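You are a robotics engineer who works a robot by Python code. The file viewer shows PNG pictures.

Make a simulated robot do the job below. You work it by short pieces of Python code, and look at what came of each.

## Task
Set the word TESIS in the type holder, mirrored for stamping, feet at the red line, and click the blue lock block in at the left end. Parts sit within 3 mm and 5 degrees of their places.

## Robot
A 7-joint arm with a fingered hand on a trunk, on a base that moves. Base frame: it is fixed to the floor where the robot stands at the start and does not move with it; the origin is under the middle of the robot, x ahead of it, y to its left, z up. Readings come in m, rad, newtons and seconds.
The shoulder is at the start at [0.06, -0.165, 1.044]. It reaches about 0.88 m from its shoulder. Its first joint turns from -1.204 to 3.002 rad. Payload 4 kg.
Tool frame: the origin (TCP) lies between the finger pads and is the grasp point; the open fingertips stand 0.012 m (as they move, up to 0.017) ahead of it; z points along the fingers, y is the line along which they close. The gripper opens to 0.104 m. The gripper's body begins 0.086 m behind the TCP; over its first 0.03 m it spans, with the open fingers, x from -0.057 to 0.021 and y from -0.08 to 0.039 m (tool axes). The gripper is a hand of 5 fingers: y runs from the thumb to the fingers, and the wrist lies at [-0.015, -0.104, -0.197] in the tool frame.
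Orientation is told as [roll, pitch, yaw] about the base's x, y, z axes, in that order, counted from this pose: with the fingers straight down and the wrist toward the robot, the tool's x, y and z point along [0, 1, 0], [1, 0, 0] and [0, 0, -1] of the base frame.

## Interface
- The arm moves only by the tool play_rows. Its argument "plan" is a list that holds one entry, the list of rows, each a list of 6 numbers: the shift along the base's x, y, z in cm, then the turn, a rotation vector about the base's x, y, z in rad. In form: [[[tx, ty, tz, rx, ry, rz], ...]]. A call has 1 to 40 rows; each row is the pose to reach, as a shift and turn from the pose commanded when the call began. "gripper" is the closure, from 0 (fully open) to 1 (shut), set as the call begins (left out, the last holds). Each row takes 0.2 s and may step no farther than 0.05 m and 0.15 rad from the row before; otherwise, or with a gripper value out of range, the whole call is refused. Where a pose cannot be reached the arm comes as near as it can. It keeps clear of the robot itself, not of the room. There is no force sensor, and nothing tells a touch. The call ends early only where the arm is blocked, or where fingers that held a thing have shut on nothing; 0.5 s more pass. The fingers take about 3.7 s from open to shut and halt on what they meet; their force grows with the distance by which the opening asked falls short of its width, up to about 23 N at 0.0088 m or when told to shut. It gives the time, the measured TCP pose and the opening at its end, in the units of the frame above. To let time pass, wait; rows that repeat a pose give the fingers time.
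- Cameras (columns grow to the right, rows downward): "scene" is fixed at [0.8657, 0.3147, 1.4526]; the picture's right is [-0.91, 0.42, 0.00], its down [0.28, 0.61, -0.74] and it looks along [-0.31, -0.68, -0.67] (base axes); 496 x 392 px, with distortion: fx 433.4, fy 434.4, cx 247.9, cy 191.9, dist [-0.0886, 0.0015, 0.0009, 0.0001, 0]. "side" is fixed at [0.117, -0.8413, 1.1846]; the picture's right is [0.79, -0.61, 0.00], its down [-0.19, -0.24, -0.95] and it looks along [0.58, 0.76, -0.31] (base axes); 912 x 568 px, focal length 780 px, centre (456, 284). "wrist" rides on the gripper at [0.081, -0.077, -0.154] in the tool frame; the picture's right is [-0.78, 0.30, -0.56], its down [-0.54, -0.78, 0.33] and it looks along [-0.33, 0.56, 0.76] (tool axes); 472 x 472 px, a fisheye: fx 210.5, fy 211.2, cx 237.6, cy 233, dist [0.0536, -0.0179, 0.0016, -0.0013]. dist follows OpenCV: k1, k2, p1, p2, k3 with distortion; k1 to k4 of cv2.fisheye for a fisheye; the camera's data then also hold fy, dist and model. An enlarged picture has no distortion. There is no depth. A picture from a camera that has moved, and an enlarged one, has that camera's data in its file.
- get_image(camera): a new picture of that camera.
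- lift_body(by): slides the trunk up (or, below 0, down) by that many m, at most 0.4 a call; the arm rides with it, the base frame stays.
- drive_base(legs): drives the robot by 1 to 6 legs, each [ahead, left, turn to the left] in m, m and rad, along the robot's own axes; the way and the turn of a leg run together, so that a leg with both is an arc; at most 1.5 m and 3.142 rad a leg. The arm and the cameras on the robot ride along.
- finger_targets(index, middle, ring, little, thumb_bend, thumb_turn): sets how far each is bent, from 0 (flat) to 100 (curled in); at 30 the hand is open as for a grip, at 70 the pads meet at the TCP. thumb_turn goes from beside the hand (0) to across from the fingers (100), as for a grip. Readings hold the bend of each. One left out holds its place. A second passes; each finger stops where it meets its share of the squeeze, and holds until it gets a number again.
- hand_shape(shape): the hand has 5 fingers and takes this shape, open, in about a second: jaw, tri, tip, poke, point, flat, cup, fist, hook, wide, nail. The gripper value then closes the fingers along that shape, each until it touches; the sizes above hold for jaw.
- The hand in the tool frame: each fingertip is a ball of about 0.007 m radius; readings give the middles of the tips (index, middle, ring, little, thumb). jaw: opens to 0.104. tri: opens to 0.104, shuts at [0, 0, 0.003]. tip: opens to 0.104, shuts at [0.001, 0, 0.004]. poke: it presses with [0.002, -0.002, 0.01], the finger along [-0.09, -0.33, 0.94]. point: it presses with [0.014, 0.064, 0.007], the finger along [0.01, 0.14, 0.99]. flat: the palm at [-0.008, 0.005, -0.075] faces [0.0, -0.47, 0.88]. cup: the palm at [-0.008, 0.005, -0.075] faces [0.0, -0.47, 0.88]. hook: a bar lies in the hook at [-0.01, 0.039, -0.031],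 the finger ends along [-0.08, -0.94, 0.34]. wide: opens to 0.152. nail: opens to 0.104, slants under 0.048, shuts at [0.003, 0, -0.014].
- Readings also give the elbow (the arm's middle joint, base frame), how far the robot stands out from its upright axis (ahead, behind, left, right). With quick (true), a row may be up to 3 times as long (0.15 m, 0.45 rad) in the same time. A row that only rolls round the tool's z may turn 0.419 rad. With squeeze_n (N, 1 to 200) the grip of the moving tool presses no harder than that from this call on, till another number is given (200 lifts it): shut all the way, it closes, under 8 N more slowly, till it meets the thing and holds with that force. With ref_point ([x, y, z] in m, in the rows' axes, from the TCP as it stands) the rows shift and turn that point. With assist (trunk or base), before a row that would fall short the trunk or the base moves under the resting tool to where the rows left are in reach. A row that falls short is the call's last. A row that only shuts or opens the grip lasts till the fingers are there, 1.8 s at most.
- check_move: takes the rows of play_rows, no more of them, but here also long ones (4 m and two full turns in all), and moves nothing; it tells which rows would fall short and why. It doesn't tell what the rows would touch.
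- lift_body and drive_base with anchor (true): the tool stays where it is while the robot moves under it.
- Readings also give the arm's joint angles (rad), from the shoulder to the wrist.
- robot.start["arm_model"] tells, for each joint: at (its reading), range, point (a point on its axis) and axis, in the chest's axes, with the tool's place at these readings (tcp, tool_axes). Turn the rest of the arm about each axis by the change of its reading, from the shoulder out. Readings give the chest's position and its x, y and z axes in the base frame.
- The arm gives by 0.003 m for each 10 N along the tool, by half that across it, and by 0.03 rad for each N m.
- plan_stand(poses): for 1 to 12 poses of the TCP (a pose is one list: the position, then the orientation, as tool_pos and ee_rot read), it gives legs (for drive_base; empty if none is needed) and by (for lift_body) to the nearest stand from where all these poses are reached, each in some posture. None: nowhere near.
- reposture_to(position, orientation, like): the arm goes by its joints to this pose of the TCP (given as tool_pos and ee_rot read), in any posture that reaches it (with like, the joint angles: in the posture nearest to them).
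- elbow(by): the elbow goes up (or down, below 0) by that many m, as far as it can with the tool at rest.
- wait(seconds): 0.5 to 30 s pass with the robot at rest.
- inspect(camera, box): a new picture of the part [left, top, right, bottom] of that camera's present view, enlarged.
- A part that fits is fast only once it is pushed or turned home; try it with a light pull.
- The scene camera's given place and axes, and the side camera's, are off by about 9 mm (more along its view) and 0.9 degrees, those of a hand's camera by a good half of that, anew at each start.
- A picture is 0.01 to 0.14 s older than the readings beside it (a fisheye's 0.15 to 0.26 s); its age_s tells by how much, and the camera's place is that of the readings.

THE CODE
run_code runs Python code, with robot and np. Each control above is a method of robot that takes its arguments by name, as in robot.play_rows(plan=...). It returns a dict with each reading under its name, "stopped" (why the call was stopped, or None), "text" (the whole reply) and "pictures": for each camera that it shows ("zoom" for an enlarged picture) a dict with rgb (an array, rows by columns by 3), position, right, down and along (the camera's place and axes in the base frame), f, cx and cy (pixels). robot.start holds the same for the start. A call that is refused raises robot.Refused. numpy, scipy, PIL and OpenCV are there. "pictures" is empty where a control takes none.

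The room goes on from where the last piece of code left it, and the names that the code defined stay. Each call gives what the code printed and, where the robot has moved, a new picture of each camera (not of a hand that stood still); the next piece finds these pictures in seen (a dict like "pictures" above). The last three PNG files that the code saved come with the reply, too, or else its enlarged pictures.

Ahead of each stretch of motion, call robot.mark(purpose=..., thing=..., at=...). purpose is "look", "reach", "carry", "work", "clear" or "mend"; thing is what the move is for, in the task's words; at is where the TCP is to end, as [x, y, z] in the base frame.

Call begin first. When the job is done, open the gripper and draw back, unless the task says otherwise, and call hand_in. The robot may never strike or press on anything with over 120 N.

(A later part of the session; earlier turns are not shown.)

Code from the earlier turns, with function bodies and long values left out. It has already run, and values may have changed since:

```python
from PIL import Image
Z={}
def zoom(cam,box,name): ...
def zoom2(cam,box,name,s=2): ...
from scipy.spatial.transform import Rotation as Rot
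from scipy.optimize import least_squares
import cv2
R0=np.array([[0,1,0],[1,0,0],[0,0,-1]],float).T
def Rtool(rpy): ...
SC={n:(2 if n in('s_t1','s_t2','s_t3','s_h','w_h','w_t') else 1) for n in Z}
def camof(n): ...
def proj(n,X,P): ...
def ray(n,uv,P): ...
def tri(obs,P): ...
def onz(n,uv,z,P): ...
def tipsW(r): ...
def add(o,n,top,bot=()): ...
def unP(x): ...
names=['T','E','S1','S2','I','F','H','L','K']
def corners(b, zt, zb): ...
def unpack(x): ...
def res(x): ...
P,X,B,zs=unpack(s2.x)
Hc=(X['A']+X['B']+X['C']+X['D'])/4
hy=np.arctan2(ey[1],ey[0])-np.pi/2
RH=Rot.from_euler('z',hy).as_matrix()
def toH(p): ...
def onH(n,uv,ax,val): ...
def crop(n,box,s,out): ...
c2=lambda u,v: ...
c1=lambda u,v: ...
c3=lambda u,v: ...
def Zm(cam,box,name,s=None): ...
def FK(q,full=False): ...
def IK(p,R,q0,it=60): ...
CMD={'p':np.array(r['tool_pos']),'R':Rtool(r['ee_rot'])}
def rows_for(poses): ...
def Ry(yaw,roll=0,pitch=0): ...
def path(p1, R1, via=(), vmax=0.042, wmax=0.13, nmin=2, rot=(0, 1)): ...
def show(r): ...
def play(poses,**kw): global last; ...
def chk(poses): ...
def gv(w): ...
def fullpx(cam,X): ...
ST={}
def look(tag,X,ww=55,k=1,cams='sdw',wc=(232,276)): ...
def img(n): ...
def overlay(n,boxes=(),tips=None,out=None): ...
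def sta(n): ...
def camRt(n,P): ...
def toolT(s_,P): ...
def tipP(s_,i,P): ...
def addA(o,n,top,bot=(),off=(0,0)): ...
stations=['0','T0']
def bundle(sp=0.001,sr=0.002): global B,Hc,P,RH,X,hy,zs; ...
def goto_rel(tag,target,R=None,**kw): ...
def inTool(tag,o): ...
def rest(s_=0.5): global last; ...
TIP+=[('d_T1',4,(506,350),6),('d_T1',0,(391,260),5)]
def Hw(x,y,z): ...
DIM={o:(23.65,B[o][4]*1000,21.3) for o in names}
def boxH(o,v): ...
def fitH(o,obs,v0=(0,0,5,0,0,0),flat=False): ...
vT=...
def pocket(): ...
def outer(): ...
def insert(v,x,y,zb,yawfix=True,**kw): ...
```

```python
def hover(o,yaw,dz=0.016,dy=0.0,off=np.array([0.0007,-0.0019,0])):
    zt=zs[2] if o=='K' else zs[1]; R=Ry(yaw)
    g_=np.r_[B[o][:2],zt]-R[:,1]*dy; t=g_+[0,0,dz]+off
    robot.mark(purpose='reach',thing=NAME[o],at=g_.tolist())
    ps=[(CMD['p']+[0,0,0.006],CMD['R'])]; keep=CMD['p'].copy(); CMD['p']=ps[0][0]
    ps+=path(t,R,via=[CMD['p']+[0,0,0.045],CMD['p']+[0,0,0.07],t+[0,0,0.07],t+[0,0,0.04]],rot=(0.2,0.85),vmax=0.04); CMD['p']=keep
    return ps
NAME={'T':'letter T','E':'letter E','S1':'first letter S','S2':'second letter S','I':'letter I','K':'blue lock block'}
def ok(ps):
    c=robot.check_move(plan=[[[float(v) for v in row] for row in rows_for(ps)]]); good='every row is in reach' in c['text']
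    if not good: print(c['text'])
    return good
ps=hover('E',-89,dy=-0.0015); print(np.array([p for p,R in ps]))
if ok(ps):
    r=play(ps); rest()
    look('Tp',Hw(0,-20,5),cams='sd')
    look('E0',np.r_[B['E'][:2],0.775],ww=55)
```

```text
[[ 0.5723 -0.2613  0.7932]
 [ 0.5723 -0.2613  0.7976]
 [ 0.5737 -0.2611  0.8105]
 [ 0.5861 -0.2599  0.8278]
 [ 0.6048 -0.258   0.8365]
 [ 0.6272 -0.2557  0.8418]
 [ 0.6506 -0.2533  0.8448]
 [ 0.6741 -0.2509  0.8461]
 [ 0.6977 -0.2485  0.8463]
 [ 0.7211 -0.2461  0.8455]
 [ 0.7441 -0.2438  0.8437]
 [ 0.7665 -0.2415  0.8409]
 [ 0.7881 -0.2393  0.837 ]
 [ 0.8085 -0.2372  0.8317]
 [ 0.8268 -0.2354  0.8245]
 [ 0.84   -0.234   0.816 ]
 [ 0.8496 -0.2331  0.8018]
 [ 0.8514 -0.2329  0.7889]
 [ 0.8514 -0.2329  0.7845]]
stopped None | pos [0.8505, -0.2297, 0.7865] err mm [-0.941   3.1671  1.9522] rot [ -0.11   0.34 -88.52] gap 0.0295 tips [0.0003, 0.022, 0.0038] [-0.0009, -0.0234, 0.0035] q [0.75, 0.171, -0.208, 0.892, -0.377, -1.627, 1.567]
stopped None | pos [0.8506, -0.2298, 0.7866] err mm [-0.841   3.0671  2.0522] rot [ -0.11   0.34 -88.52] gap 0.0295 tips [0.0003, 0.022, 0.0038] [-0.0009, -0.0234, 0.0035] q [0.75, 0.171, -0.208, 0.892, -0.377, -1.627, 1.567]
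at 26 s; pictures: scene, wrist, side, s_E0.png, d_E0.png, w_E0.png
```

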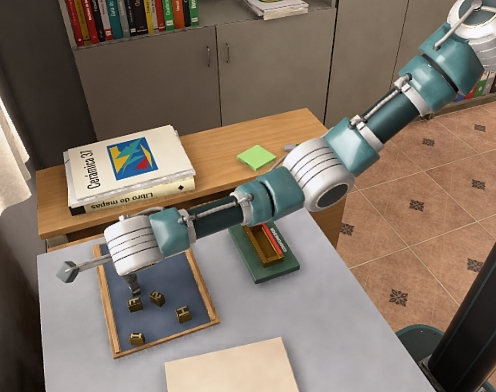

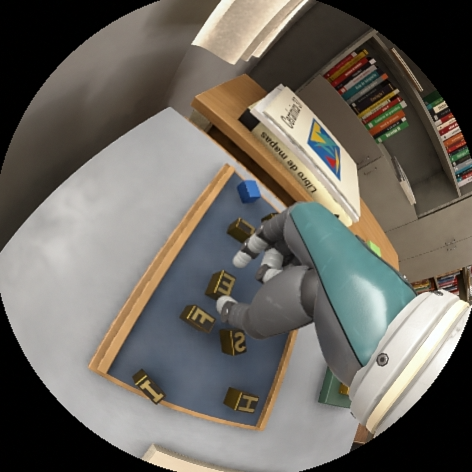

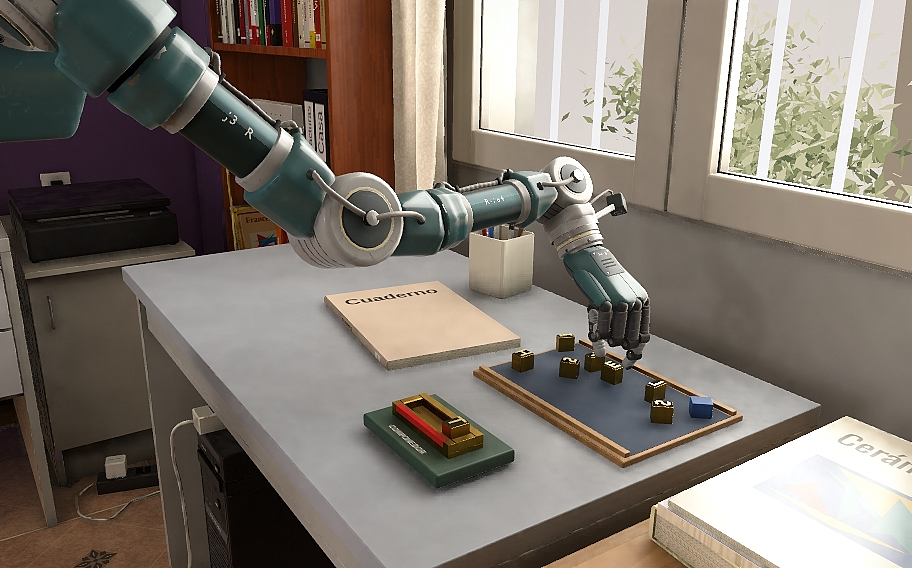

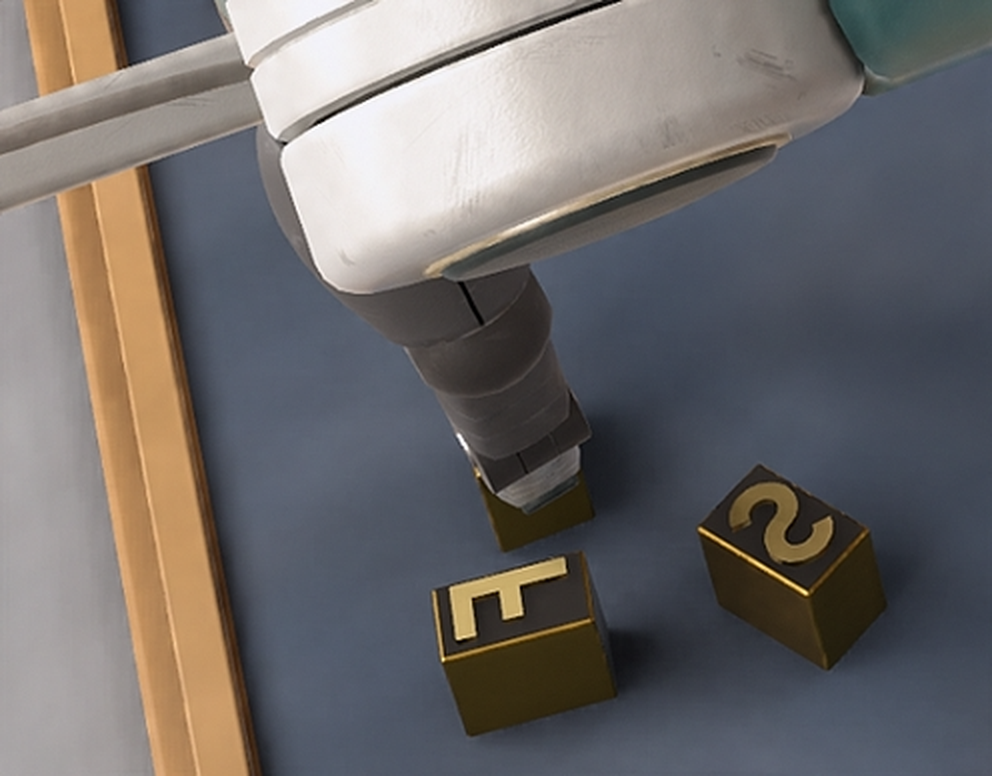

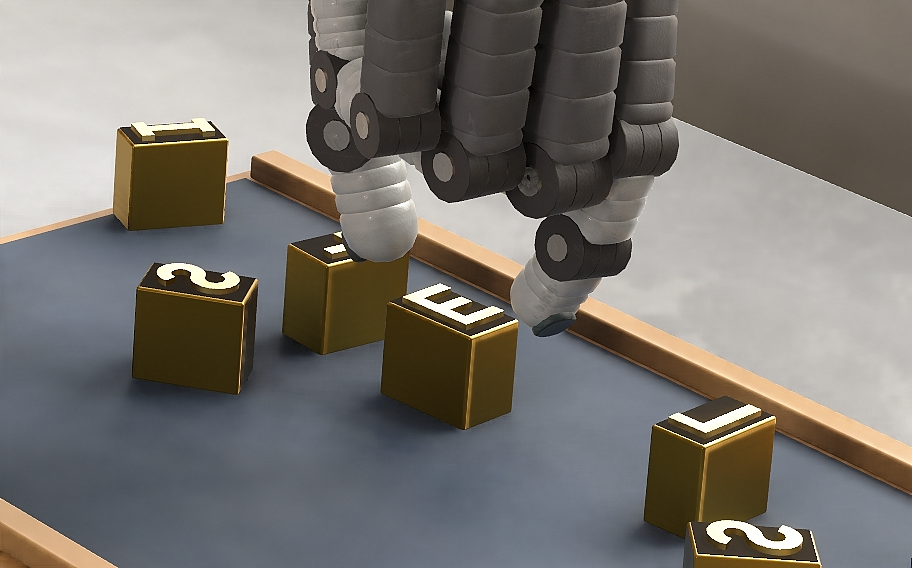

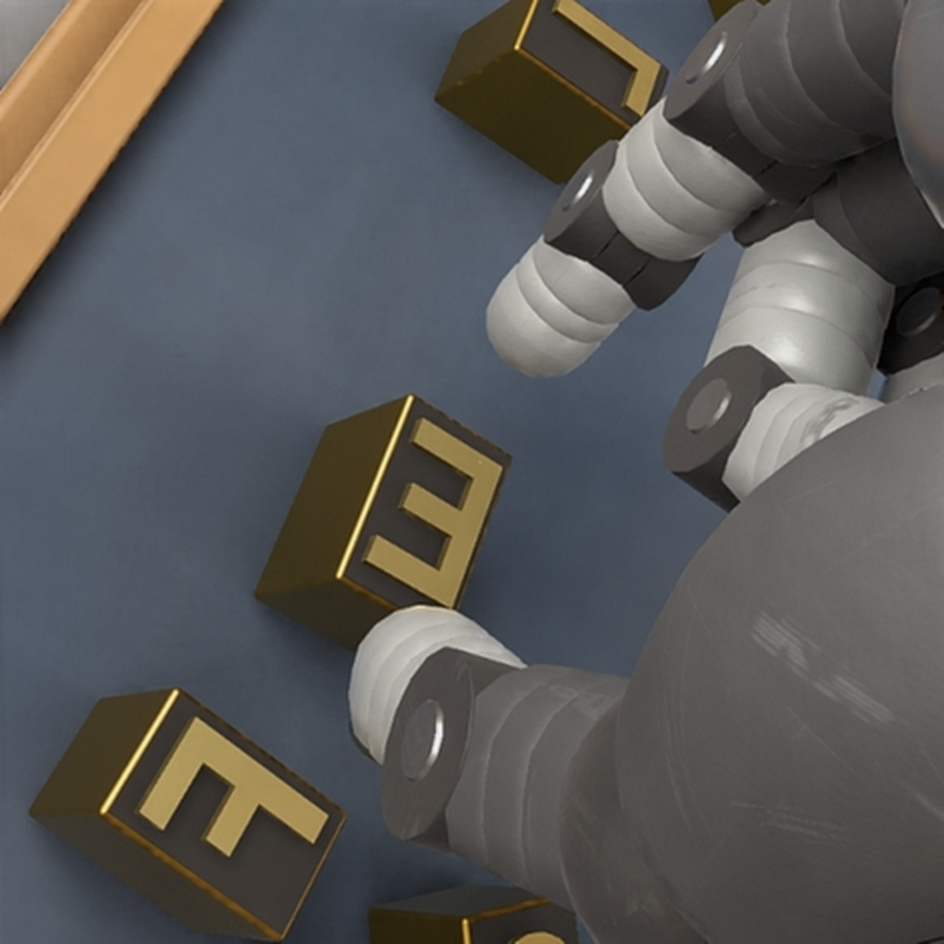

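```python
addA('E','w_E0',[(412,394),(513,456),(339,577)],[(327,427),(255,596)])
addA('F','w_E0',[(177,688),(347,811),(282,940),(104,812)],[(101,699),(30,811)])
addA('L','w_E0',[(516,48)],[(434,98)])
TIP+=[('d_E0',4,(381,227),6),('d_E0',0,(541,299),5),('w_E0',0,(543,321),8),('w_E0',4,(418,675),10)]
stations.append('E0'); bundle(0.0008,0.003); inTool('E0','E'); inTool('E0','F'); inTool('T1c','T')
for o in names: print(o,B[o][:2],np.degrees(B[o][2]).round(1),B[o][3:]*1000)
for s_ in stations[1:]: print(s_,(toolT(s_,P)[1]-ST[s_]['cmd'][0])*1000)
overlay('d_E0',[],[tipP('E0',i,P) for i in (0,4)])
img('d_Tp').save('d_Tp.png')
```

```text
w_t [('T', [-1.4, 3.5])]
d_hand [('tip4', [6.8, -2.9]), ('tip0', [5.0, -3.0]), ('tip1', [2.6, -7.8]), ('tip3', [-4.5, -2.5])]
s_hand [('tip4', [-8.9, 6.2]), ('tip0', [-1.8, 5.1])]
w_hand [('tip4', [6.1, -16.3]), ('tip0', [-6.7, -1.0]), ('tip1', [-5.9, -0.9]), ('tip2', [-6.0, 0.0])]
w_T0 [('tip0', [-4.5, 11.7]), ('tip4', [2.8, 18.2])]
d_T1 [('tip4', [4.0, -0.3]), ('tip0', [5.6, 2.4])]
d_E0 [('tip0', [6.7, -5.2])]
w_E0 [('tip0', [-2.8, -8.6]), ('tip4', [4.8, 13.0])]
58.25301226431844 [0.7485 0.7699 0.7679]
scene [ 9.5312 -3.4923 -3.5465 -2.8386  1.1914 14.1627]
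side [  6.9166   3.5305   2.595   -3.2048  -0.2141 -10.2184]
wrist [ 2.3866 -5.9503  4.5478  3.0248  0.3909 -5.4999]
0 [-0.0917  0.132  -0.2099 -0.7985  1.5945  1.295 ]
T1c [-0.0027  0.323   1.1602  2.1636 -0.2464 -1.5214]
E0 [ 0.1278 -0.4489 -0.8224  0.7634  0.0402  0.6177]
holder [ 0.5745 -0.2191  0.7759] -3.6522824170678834 0.11798858644815344
E top centre in tool mm [-0.8562 -1.6831 15.9381] yaw off -0.499230034181827
F top centre in tool mm [  8.7708 -39.8102  16.1766] yaw off 81.14059148692714
T top centre in tool mm [ 0.2383 -1.6577 -1.4876] yaw off -0.05834783424966991
T [ 0.768  -0.1805] -104.6 [23.3041 17.4831]
E [ 0.8498 -0.2285] 91.0 [23.3466 15.4962]
S1 [ 0.8156 -0.1854] 122.2 [23.4418 14.7789]
S2 [ 0.8136 -0.3383] 135.1 [23.5967 14.7133]
I [ 0.8739 -0.1189] 154.7 [23.75   11.5539]
F [ 0.8584 -0.1901] 172.7 [23.47   13.6029]
H [ 0.782  -0.1313] 179.9 [23.6047 18.3209]
L [ 0.8515 -0.298 ] -178.4 [23.705  12.8158]
K [ 0.8624 -0.3568] -45.1 [23.5954 19.5491]
T1c [-0.8441  2.2732  1.0503]
E0 [-0.7132  2.6182  1.2299]
at 26 s; pictures: d_E0_o.png, d_Tp.png
```

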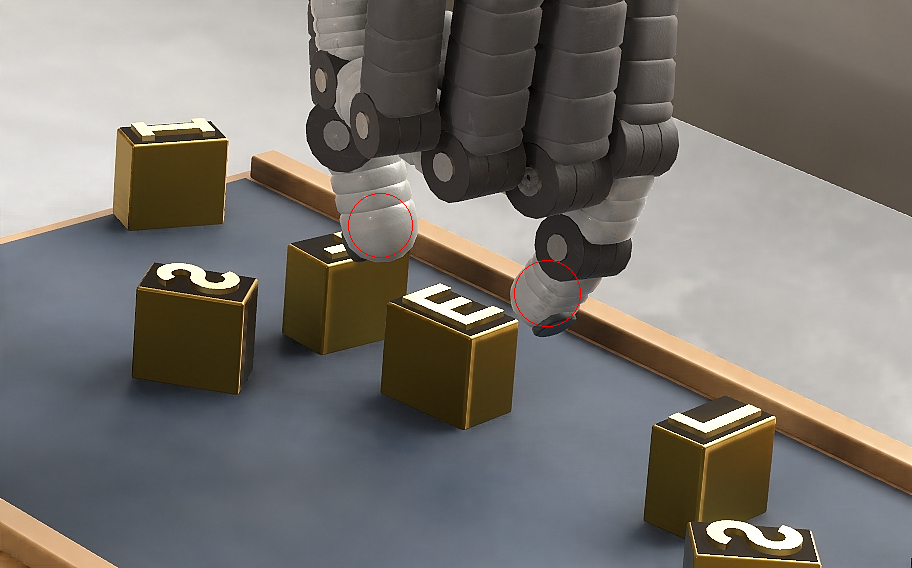

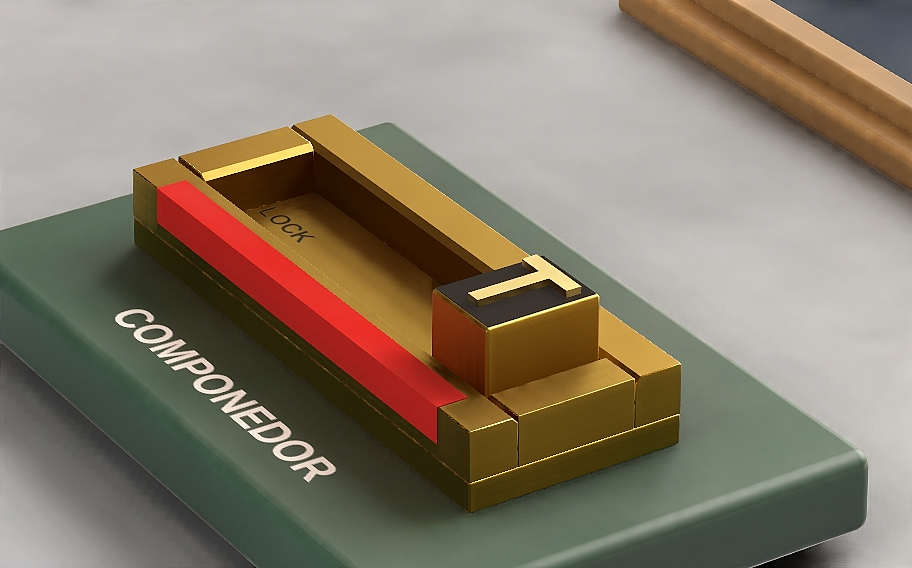

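```python
DIM={o:(23.6,B[o][4]*1000,21.35) for o in names}; DIM['K']=(23.6,19.55,19.4)
PL={}
PL['T']=fitH('T',{'s_T5':{4:(444,386),5:(409,322),6:(529,287),7:(568,351)},'d_Tp':{7:(433,289),6:(487,328),5:(600,295)}})
def down_grip(dx,dy,dz,dyaw=0,sh=-0.0025):
    R=Rot.from_euler('z',np.radians(dyaw)).as_matrix()@CMD['R']
    p=CMD['p']+CMD['R']@np.array([dx,dy,dz])/1000
    r=play([(p+[0,0,z*dz/1000],R) for z in (0.8,0.5,0.2,0.04,0)])
    if r['stopped']: return r
    e=R[:,1]*sh
    return play([(p+e*0.7,R),(p+e,R),(p+e,R)],gripper=1.0,squeeze_n=8)
r=down_grip(-1.0,0.6,16.2,dyaw=-0.3)
look('E1',np.r_[B['E'][:2],0.77],ww=45,cams='dw')
```

```text
T bottom centre (mm), tilt (deg): [ -0.07 -39.76  -9.14   0.52  -0.2   -0.2 ] rms 0.88 max 2.0
stopped None | pos [0.85, -0.2325, 0.7693] err mm [-0.4516  0.9844  0.9522] rot [ -0.11   0.29 -89.15] gap 0.0295 tips [0.0003, 0.022, 0.0038] [-0.0009, -0.0234, 0.0035] q [0.75, 0.166, -0.206, 0.838, -0.382, -1.585, 1.595]
stopped None | pos [0.849, -0.23, 0.7695] err mm [-1.4211  0.9846  1.1522] rot [ -0.11   0.29 -89.15] gap 0.0204 tips [0.0012, 0.0165, 0.0039] [-0.0004, -0.0175, 0.0032] q [0.744, 0.164, -0.206, 0.852, -0.382, -1.593, 1.595]
at 28 s; pictures: scene, wrist, side, d_E1.png, w_E1.png
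```

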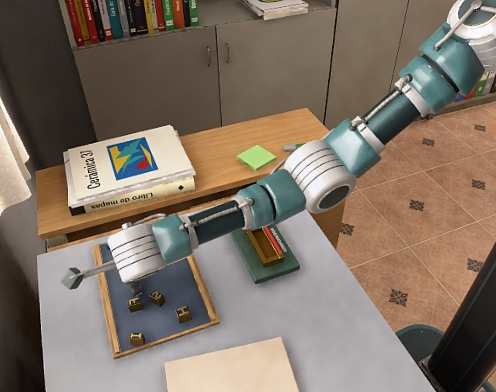

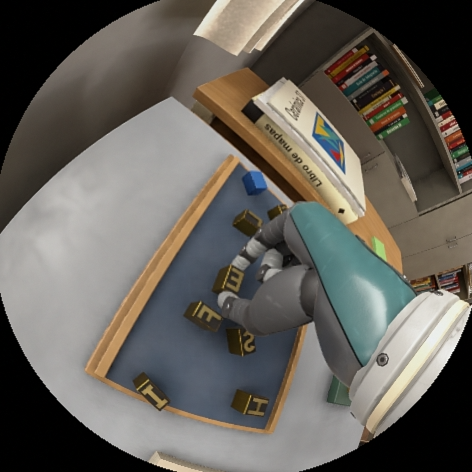

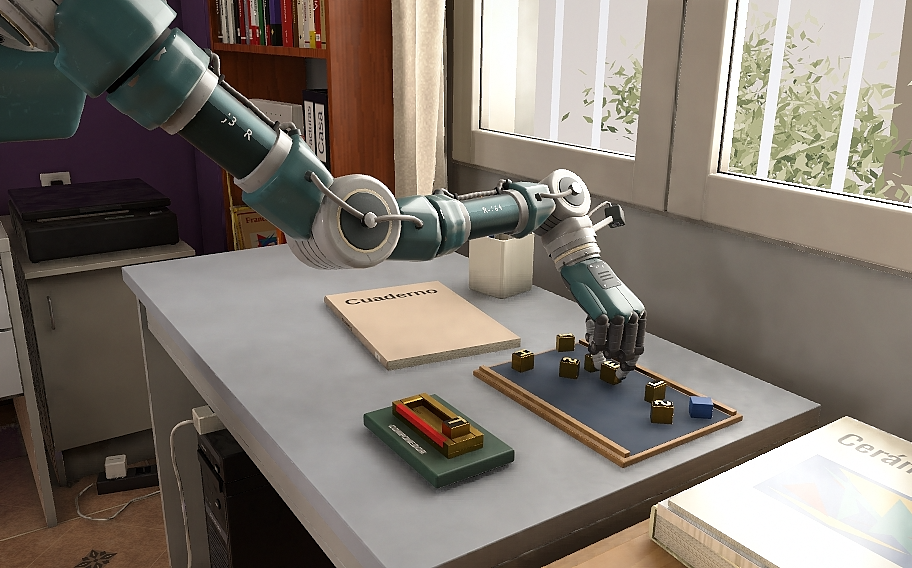

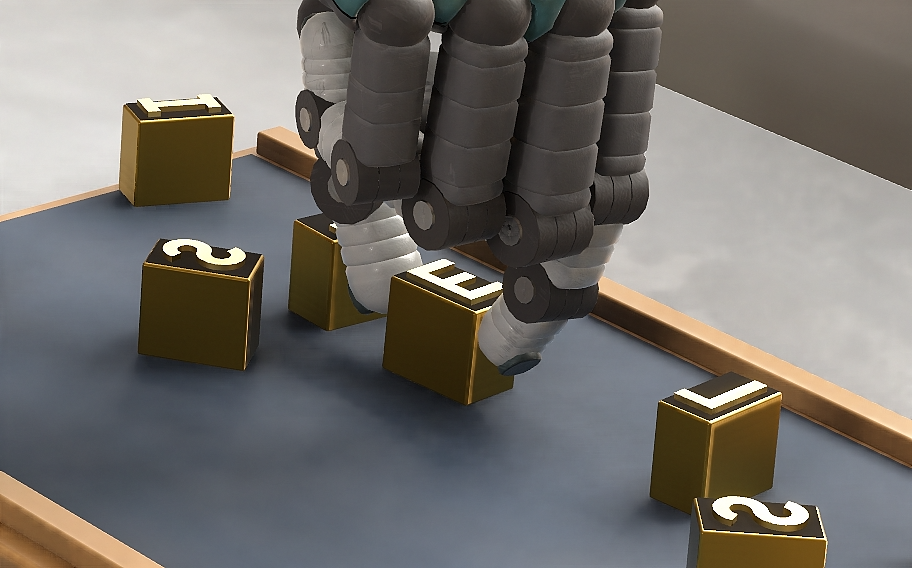

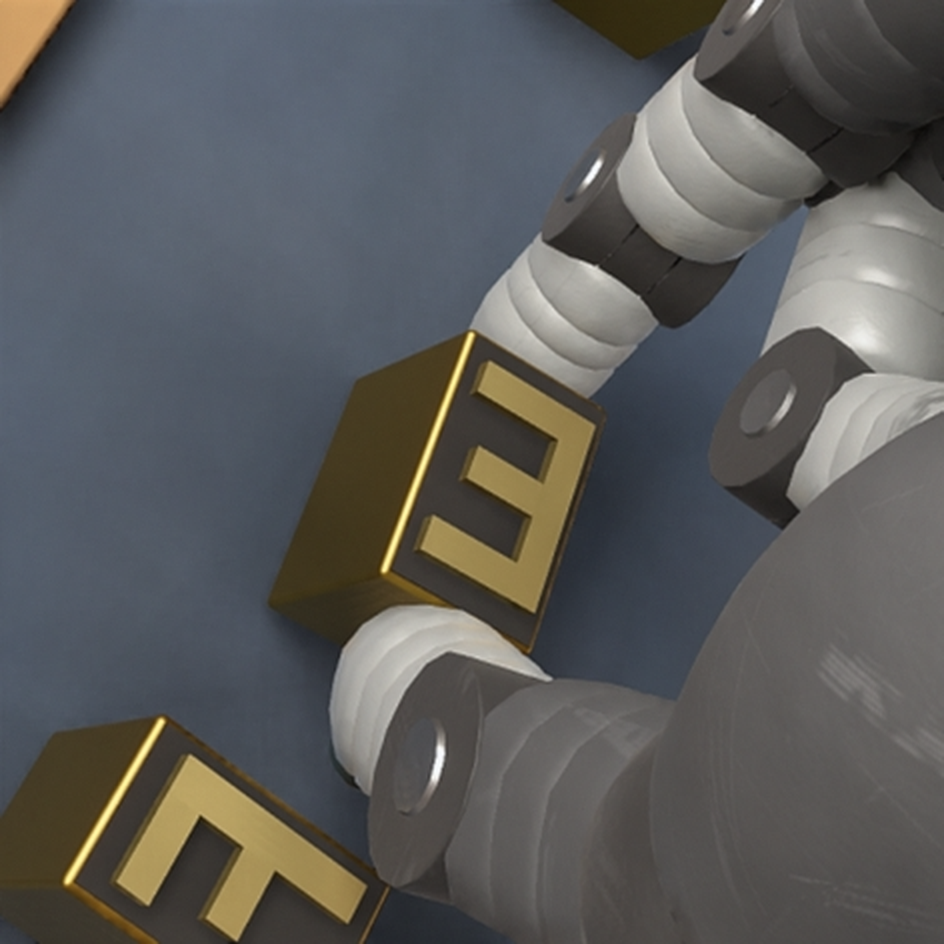

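```python
def fitTool(o,n,d):
    tag=sta(n); R,t=toolT(tag,P); L,W,H=DIM[o]
    def res(v):
        C=corners([0,0,0,L,W],0,-H)@Rot.from_rotvec(np.radians(v[3:])).as_matrix().T+v[:3]   # hand axes: x=tool y, y=tool x, z up
        return (proj(n,t+(C[list(d)]@R0)@R.T/1000,P)-np.array(list(d.values()))).ravel()
    s=least_squares(res,np.zeros(6)); print(o,n,'top centre in hand',s.x.round(2),'rms',np.sqrt(np.mean(s.fun**2)).round(2)); return s.x
hT=fitTool('T','w_T3',{4:(497,312),5:(642,405),6:(571,640),7:(414,548),0:(375,359),3:(289,582)})
hE=fitTool('E','w_E1',{4:(471,331),5:(606,412),6:(530,654),7:(385,574),0:(356,381),3:(269,603)})
print(toH(ST['T3']['cmd'][0]))
def carry(o,y,hb=(0,0,0),zb=4.5,yaw=0):
    # command so that the block's bottom centre comes to (0,y,zb) in the holder
    t=Hw(*(np.array([0.1,y,zb+DIM[o][2]])-np.array(hb)-OFFH)); 
    robot.mark(purpose='carry',thing=NAME[o],at=Hw(0,y-3,12).tolist())
    ps=[(CMD['p']+[0,0,0.004],CMD['R'])]; keep=CMD['p'].copy(); CMD['p']=ps[0][0]
    ps+=path(t,Ry(np.degrees(hy)+yaw),via=[CMD['p']+[0,0,0.06],CMD['p']+[0,0,0.09],t+[0,0.006,0.06],t+[0,0.002,0.035]],rot=(0.18,0.8),vmax=0.036); CMD['p']=keep
    return ps
vT=fitH('T',{'s_T3':{4:(448,350),5:(412,285),6:(534,249),7:(573,313),0:(450,436),3:(573,398)},'d_T3':{6:(442,245),5:(555,212),2:(441,358),1:(552,324)}})
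OFFH=vT[:3]+[0,0,21.35]-hT[:3]-toH(ST['T3']['cmd'][0]); print(OFFH)
ps=carry('E',-19.9,hE[:3])
if ok(ps):
    r=play(ps); rest(); look('E2',Hw(0,-20,10),ww=45)
```

```text
T w_T3 top centre in hand [-0.51 -1.87 -0.2   1.16  0.79 -0.01] rms 0.76
E w_E1 top centre in hand [-2.45 -0.45 -0.84 -0.68  0.15  0.47] rms 0.92
[ -0.8344 -42.2208  23.8365]
T bottom centre (mm), tilt (deg): [ -1.16 -40.01   5.83   0.02   0.41   0.17] rms 0.75 max 1.4
[0.1763 4.0785 3.5458]
stopped None | pos [0.5759, -0.2413, 0.7985] err mm [ 0.565   1.4195 -0.5259] rot [-0.06  0.06 -3.5 ] gap 0.0192 tips [0.0008, 0.016, 0.0039] [-0.0004, -0.0175, 0.0032] q [-0.557, 0.798, 0.183, 2.173, 0.497, -0.974, 0.452]
stopped None | pos [0.5759, -0.2413, 0.7985] err mm [ 0.565   1.4195 -0.5259] rot [-0.06  0.06 -3.5 ] gap 0.0192 tips [0.0008, 0.016, 0.0039] [-0.0004, -0.0175, 0.0032] q [-0.557, 0.798, 0.183, 2.171, 0.496, -0.974, 0.452]
at 34 s; pictures: scene, wrist, side, s_E2.png, d_E2.png, w_E2.png
```

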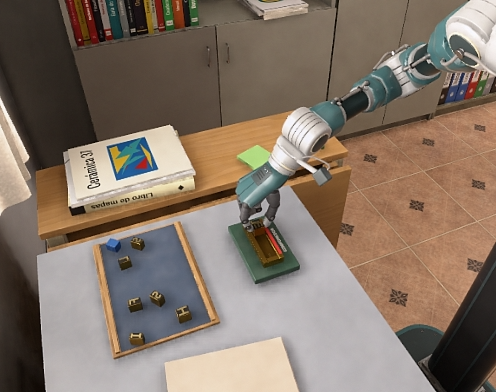

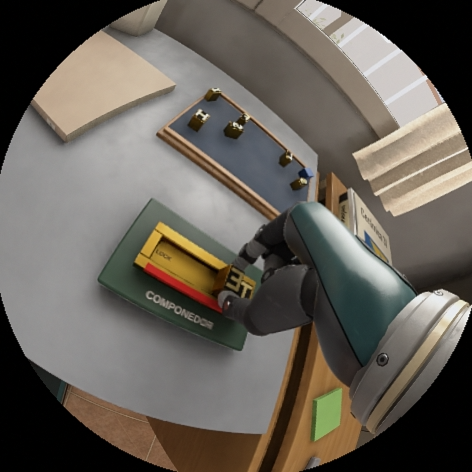

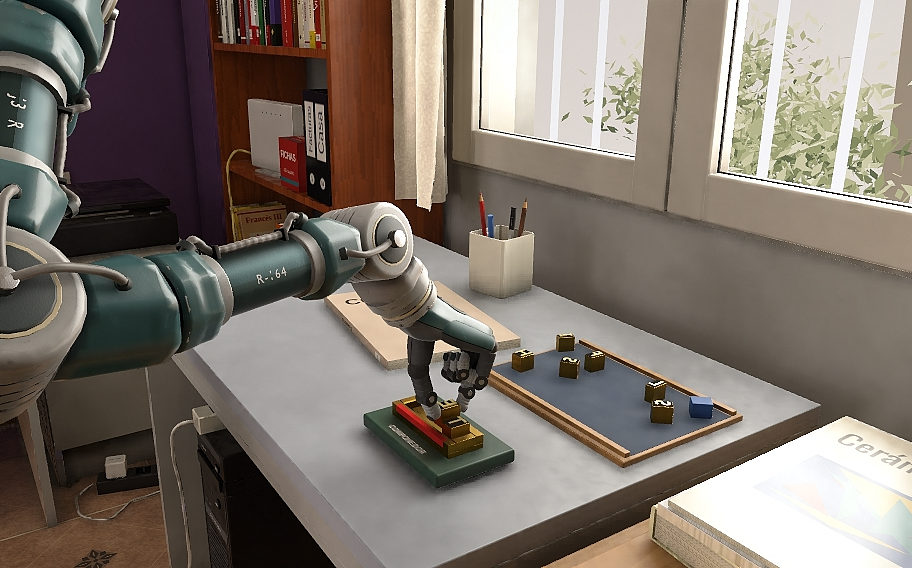

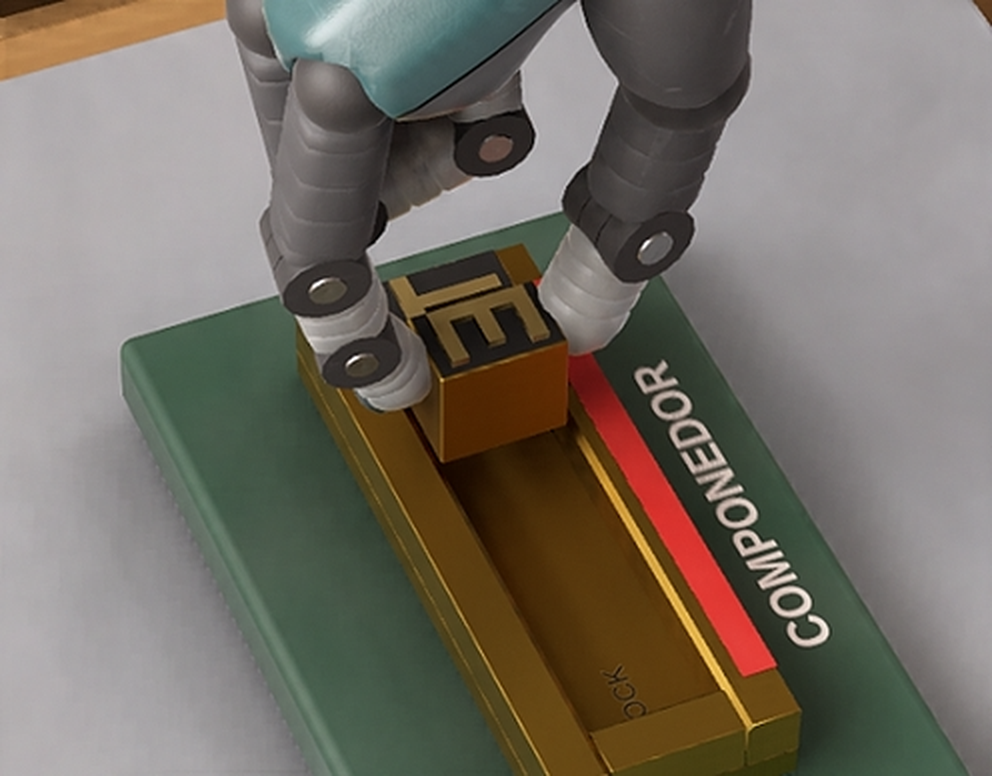

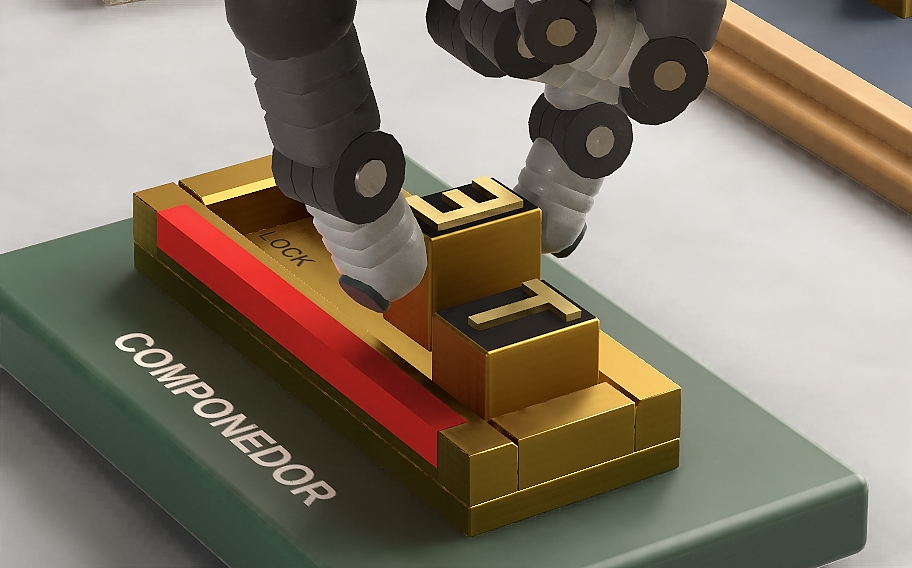

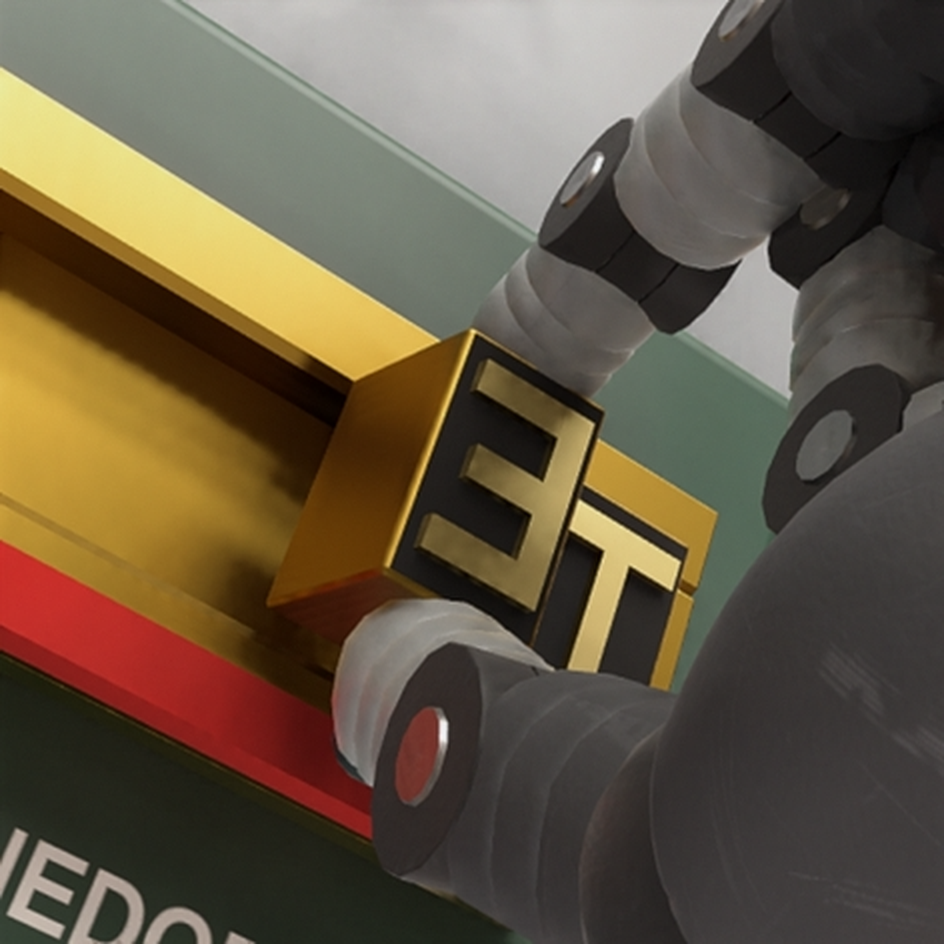

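```python
vE=fitH('E',{'s_E2':{4:(442,377),5:(408,319),6:(531,283),7:(567,340),0:(443,463),3:(567,424)},'d_E2':{6:(432,239),5:(541,208),2:(431,351),3:(383,316)}})
hE2=fitTool('E','w_E2',{4:(471,329),5:(605,410),7:(385,569),0:(356,381),3:(268,603)})
print(vE[:3]+[0,0,21.35]-hE2[:3]-toH(CMD['p']))
```

```text
E bottom centre (mm), tilt (deg): [  1.28 -20.22   3.     0.03  -0.07   0.95] rms 1.12 max 2.6
E w_E2 top centre in hand [-1.09  0.35 -0.25 -0.79  0.84 -0.08] rms 0.6
[-0.0075  2.9632  1.4571]
at 34 s; pictures: none, as the robot has not moved
```

```python
def insert2(v,way,dyaw=0,**kw):
    R=Rot.from_euler('z',np.radians(dyaw)).as_matrix()@CMD['R']; p0=CMD['p'].copy()
    return play([(p0+RH@(np.array(w)-v[:3])/1000,R) for w in way],**kw)
r=insert2(vE,[(0.1,-20.5,2),(0.1,-20.8,0.3),(0.1,-21,-2),(0.1,-21.5,-4.5),(0.1,-22.6,-6.5),(0.1,-23.7,-7.5)],dyaw=-0.5); rest()
look('E3',Hw(0,-20,5),ww=45)
```

```text
stopped None | pos [0.5734, -0.2433, 0.7897] err mm [-0.5321  2.822   1.1726] rot [ 0.11  0.11 -4.01] gap 0.0191 tips [0.0001, 0.0172, 0.0047] [-0.0003, -0.0172, 0.0033] q [-0.559, 0.782, 0.173, 2.15, 0.48, -0.953, 0.449]
stopped None | pos [0.5734, -0.2434, 0.7899] err mm [-0.5321  2.722   1.3726] rot [ 0.11  0.11 -4.01] gap 0.0191 tips [0.0001, 0.0172, 0.0047] [-0.0003, -0.0172, 0.0033] q [-0.56, 0.782, 0.173, 2.15, 0.48, -0.953, 0.449]
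at 36 s; pictures: scene, wrist, side, s_E3.png, d_E3.png, w_E3.png
```

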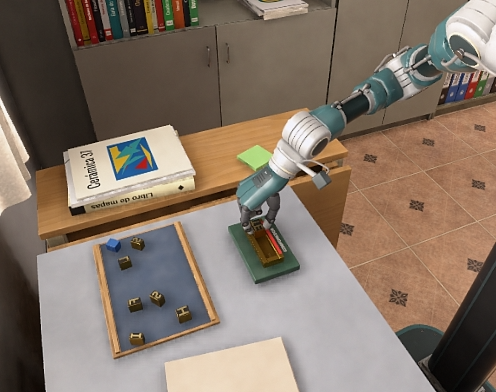

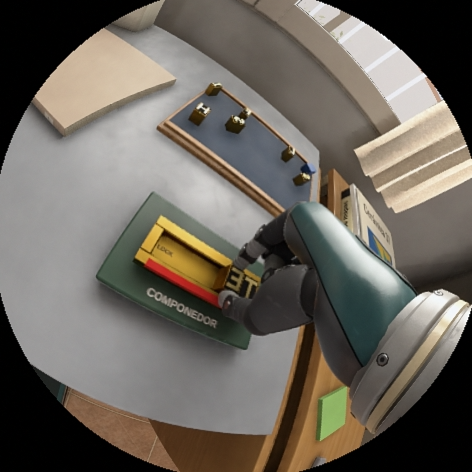

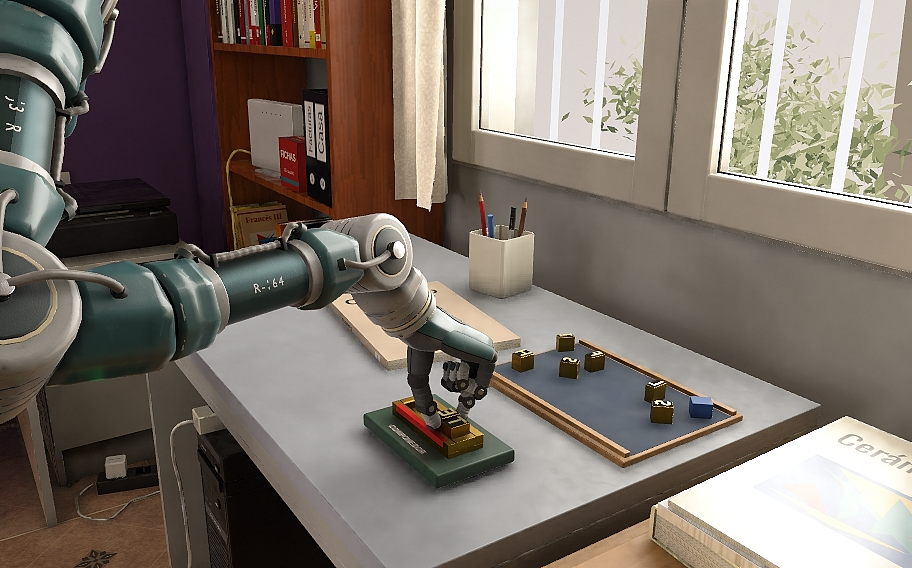

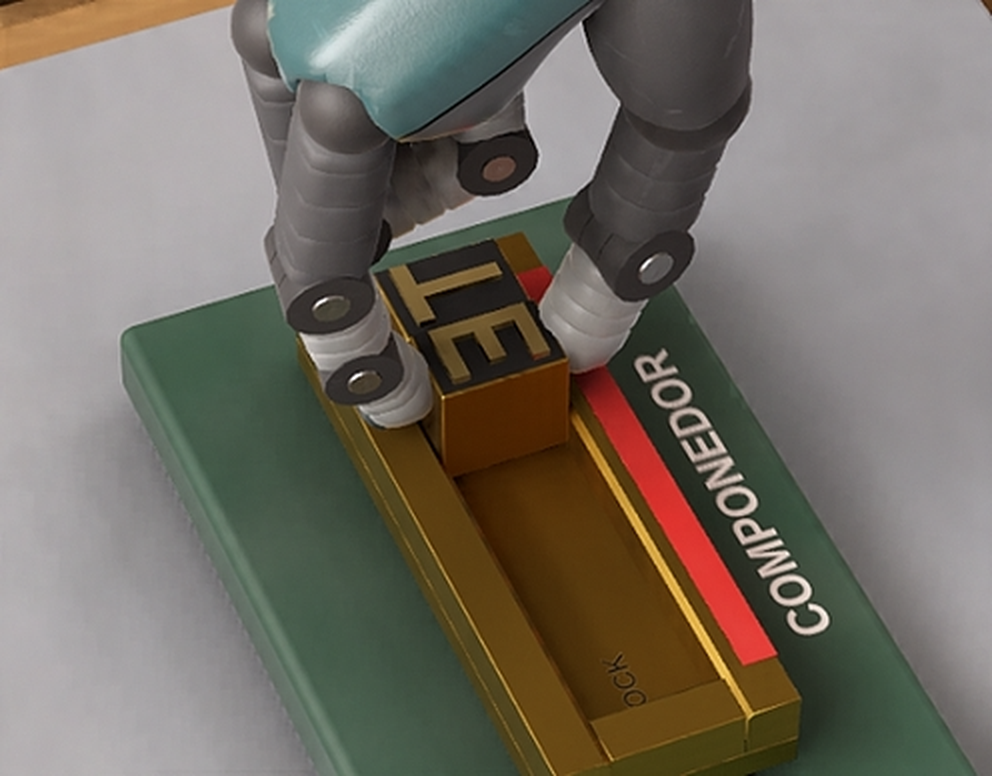

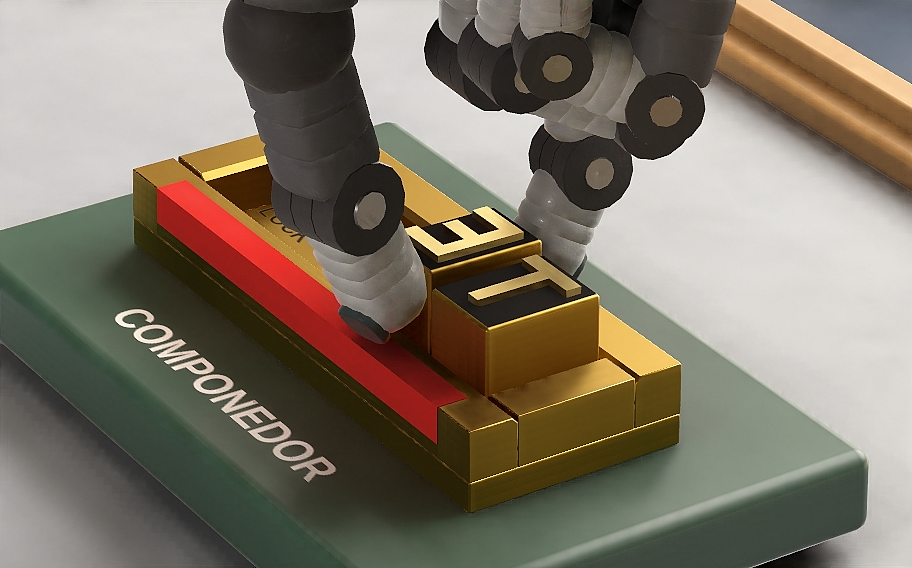

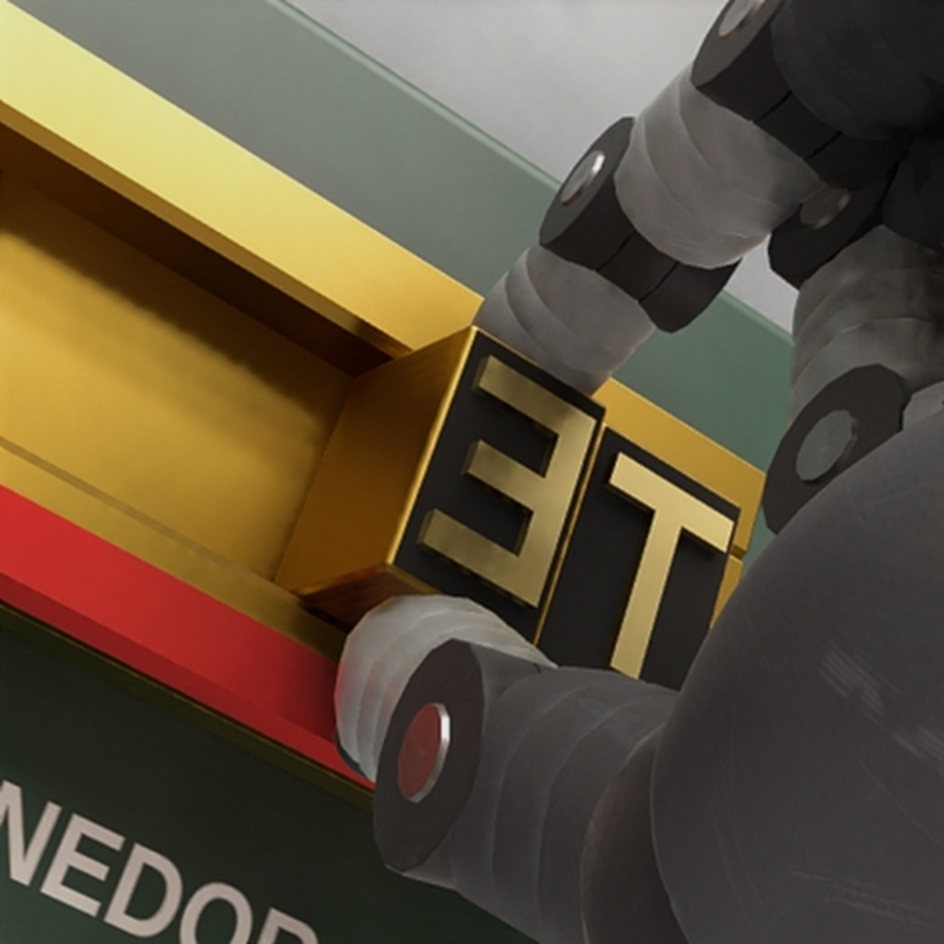

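```python
v=fitH('E',{'s_E3':{4:(444,395),7:(569,358),3:(568,441)},'d_E3':{6:(431,271),5:(542,240)}})
```

```text
E bottom centre (mm), tilt (deg): [ -0.02 -21.75  -6.56   0.93   0.5    0.22] rms 0.79 max 1.1
at 36 s; pictures: none, as the robot has not moved
```

```python
def release(o,w=0.032):
    robot.mark(purpose='clear',thing=NAME[o],at=(CMD['p']+[0,0,0.02]).tolist())
    return play([(CMD['p']+[0,0,0.001],CMD['R']),(CMD['p']+[0,0,0.002],CMD['R'])],gripper=gv(w))
r=release('E')
def rect(n,c,yaw,z,s=14,w=13,h=15):
    a=np.array([np.cos(yaw),np.sin(yaw),0]); b=np.array([np.sin(yaw),-np.cos(yaw),0])
    V,U=np.mgrid[0:2*h*s,0:2*w*s]
    Xs=np.r_[c[:2],z]+((h-(V.ravel()+.5)/s)[:,None]*a+((U.ravel()+.5)/s-w)[:,None]*b)/1000
    uv=(proj(n,Xs,P)/SC[n]).astype(np.float32)
    return cv2.remap(Z[n]['rgb'],uv[:,0].reshape(U.shape),uv[:,1].reshape(U.shape),cv2.INTER_CUBIC)
ims=[rect('s_t2',B['S1'],B['S1'][2]+np.pi,zs[1]+.0013),rect('s_t1',B['S2'],B['S2'][2]+np.pi,zs[1]+.0013),rect('s_t3',B['I'],B['I'][2]+np.pi,zs[1]+.0013)]
Image.fromarray(np.vstack([np.hstack(ims),np.hstack([i[::-1,::-1] for i in ims])])).save('c1.png')
look('E4',Hw(0,-20,5),cams='d')
```

```text
stopped None | pos [0.5718, -0.2428, 0.7914] err mm [-2.1321  3.322   0.8726] rot [ 0.11  0.   -4.01] gap 0.0242 tips [-0.0001, 0.0203, 0.0037] [-0.0001, -0.0203, 0.0029] q [-0.565, 0.784, 0.18, 2.155, 0.485, -0.955, 0.449]
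at 37 s; pictures: scene, wrist, side, c1.png, d_E4.png
```

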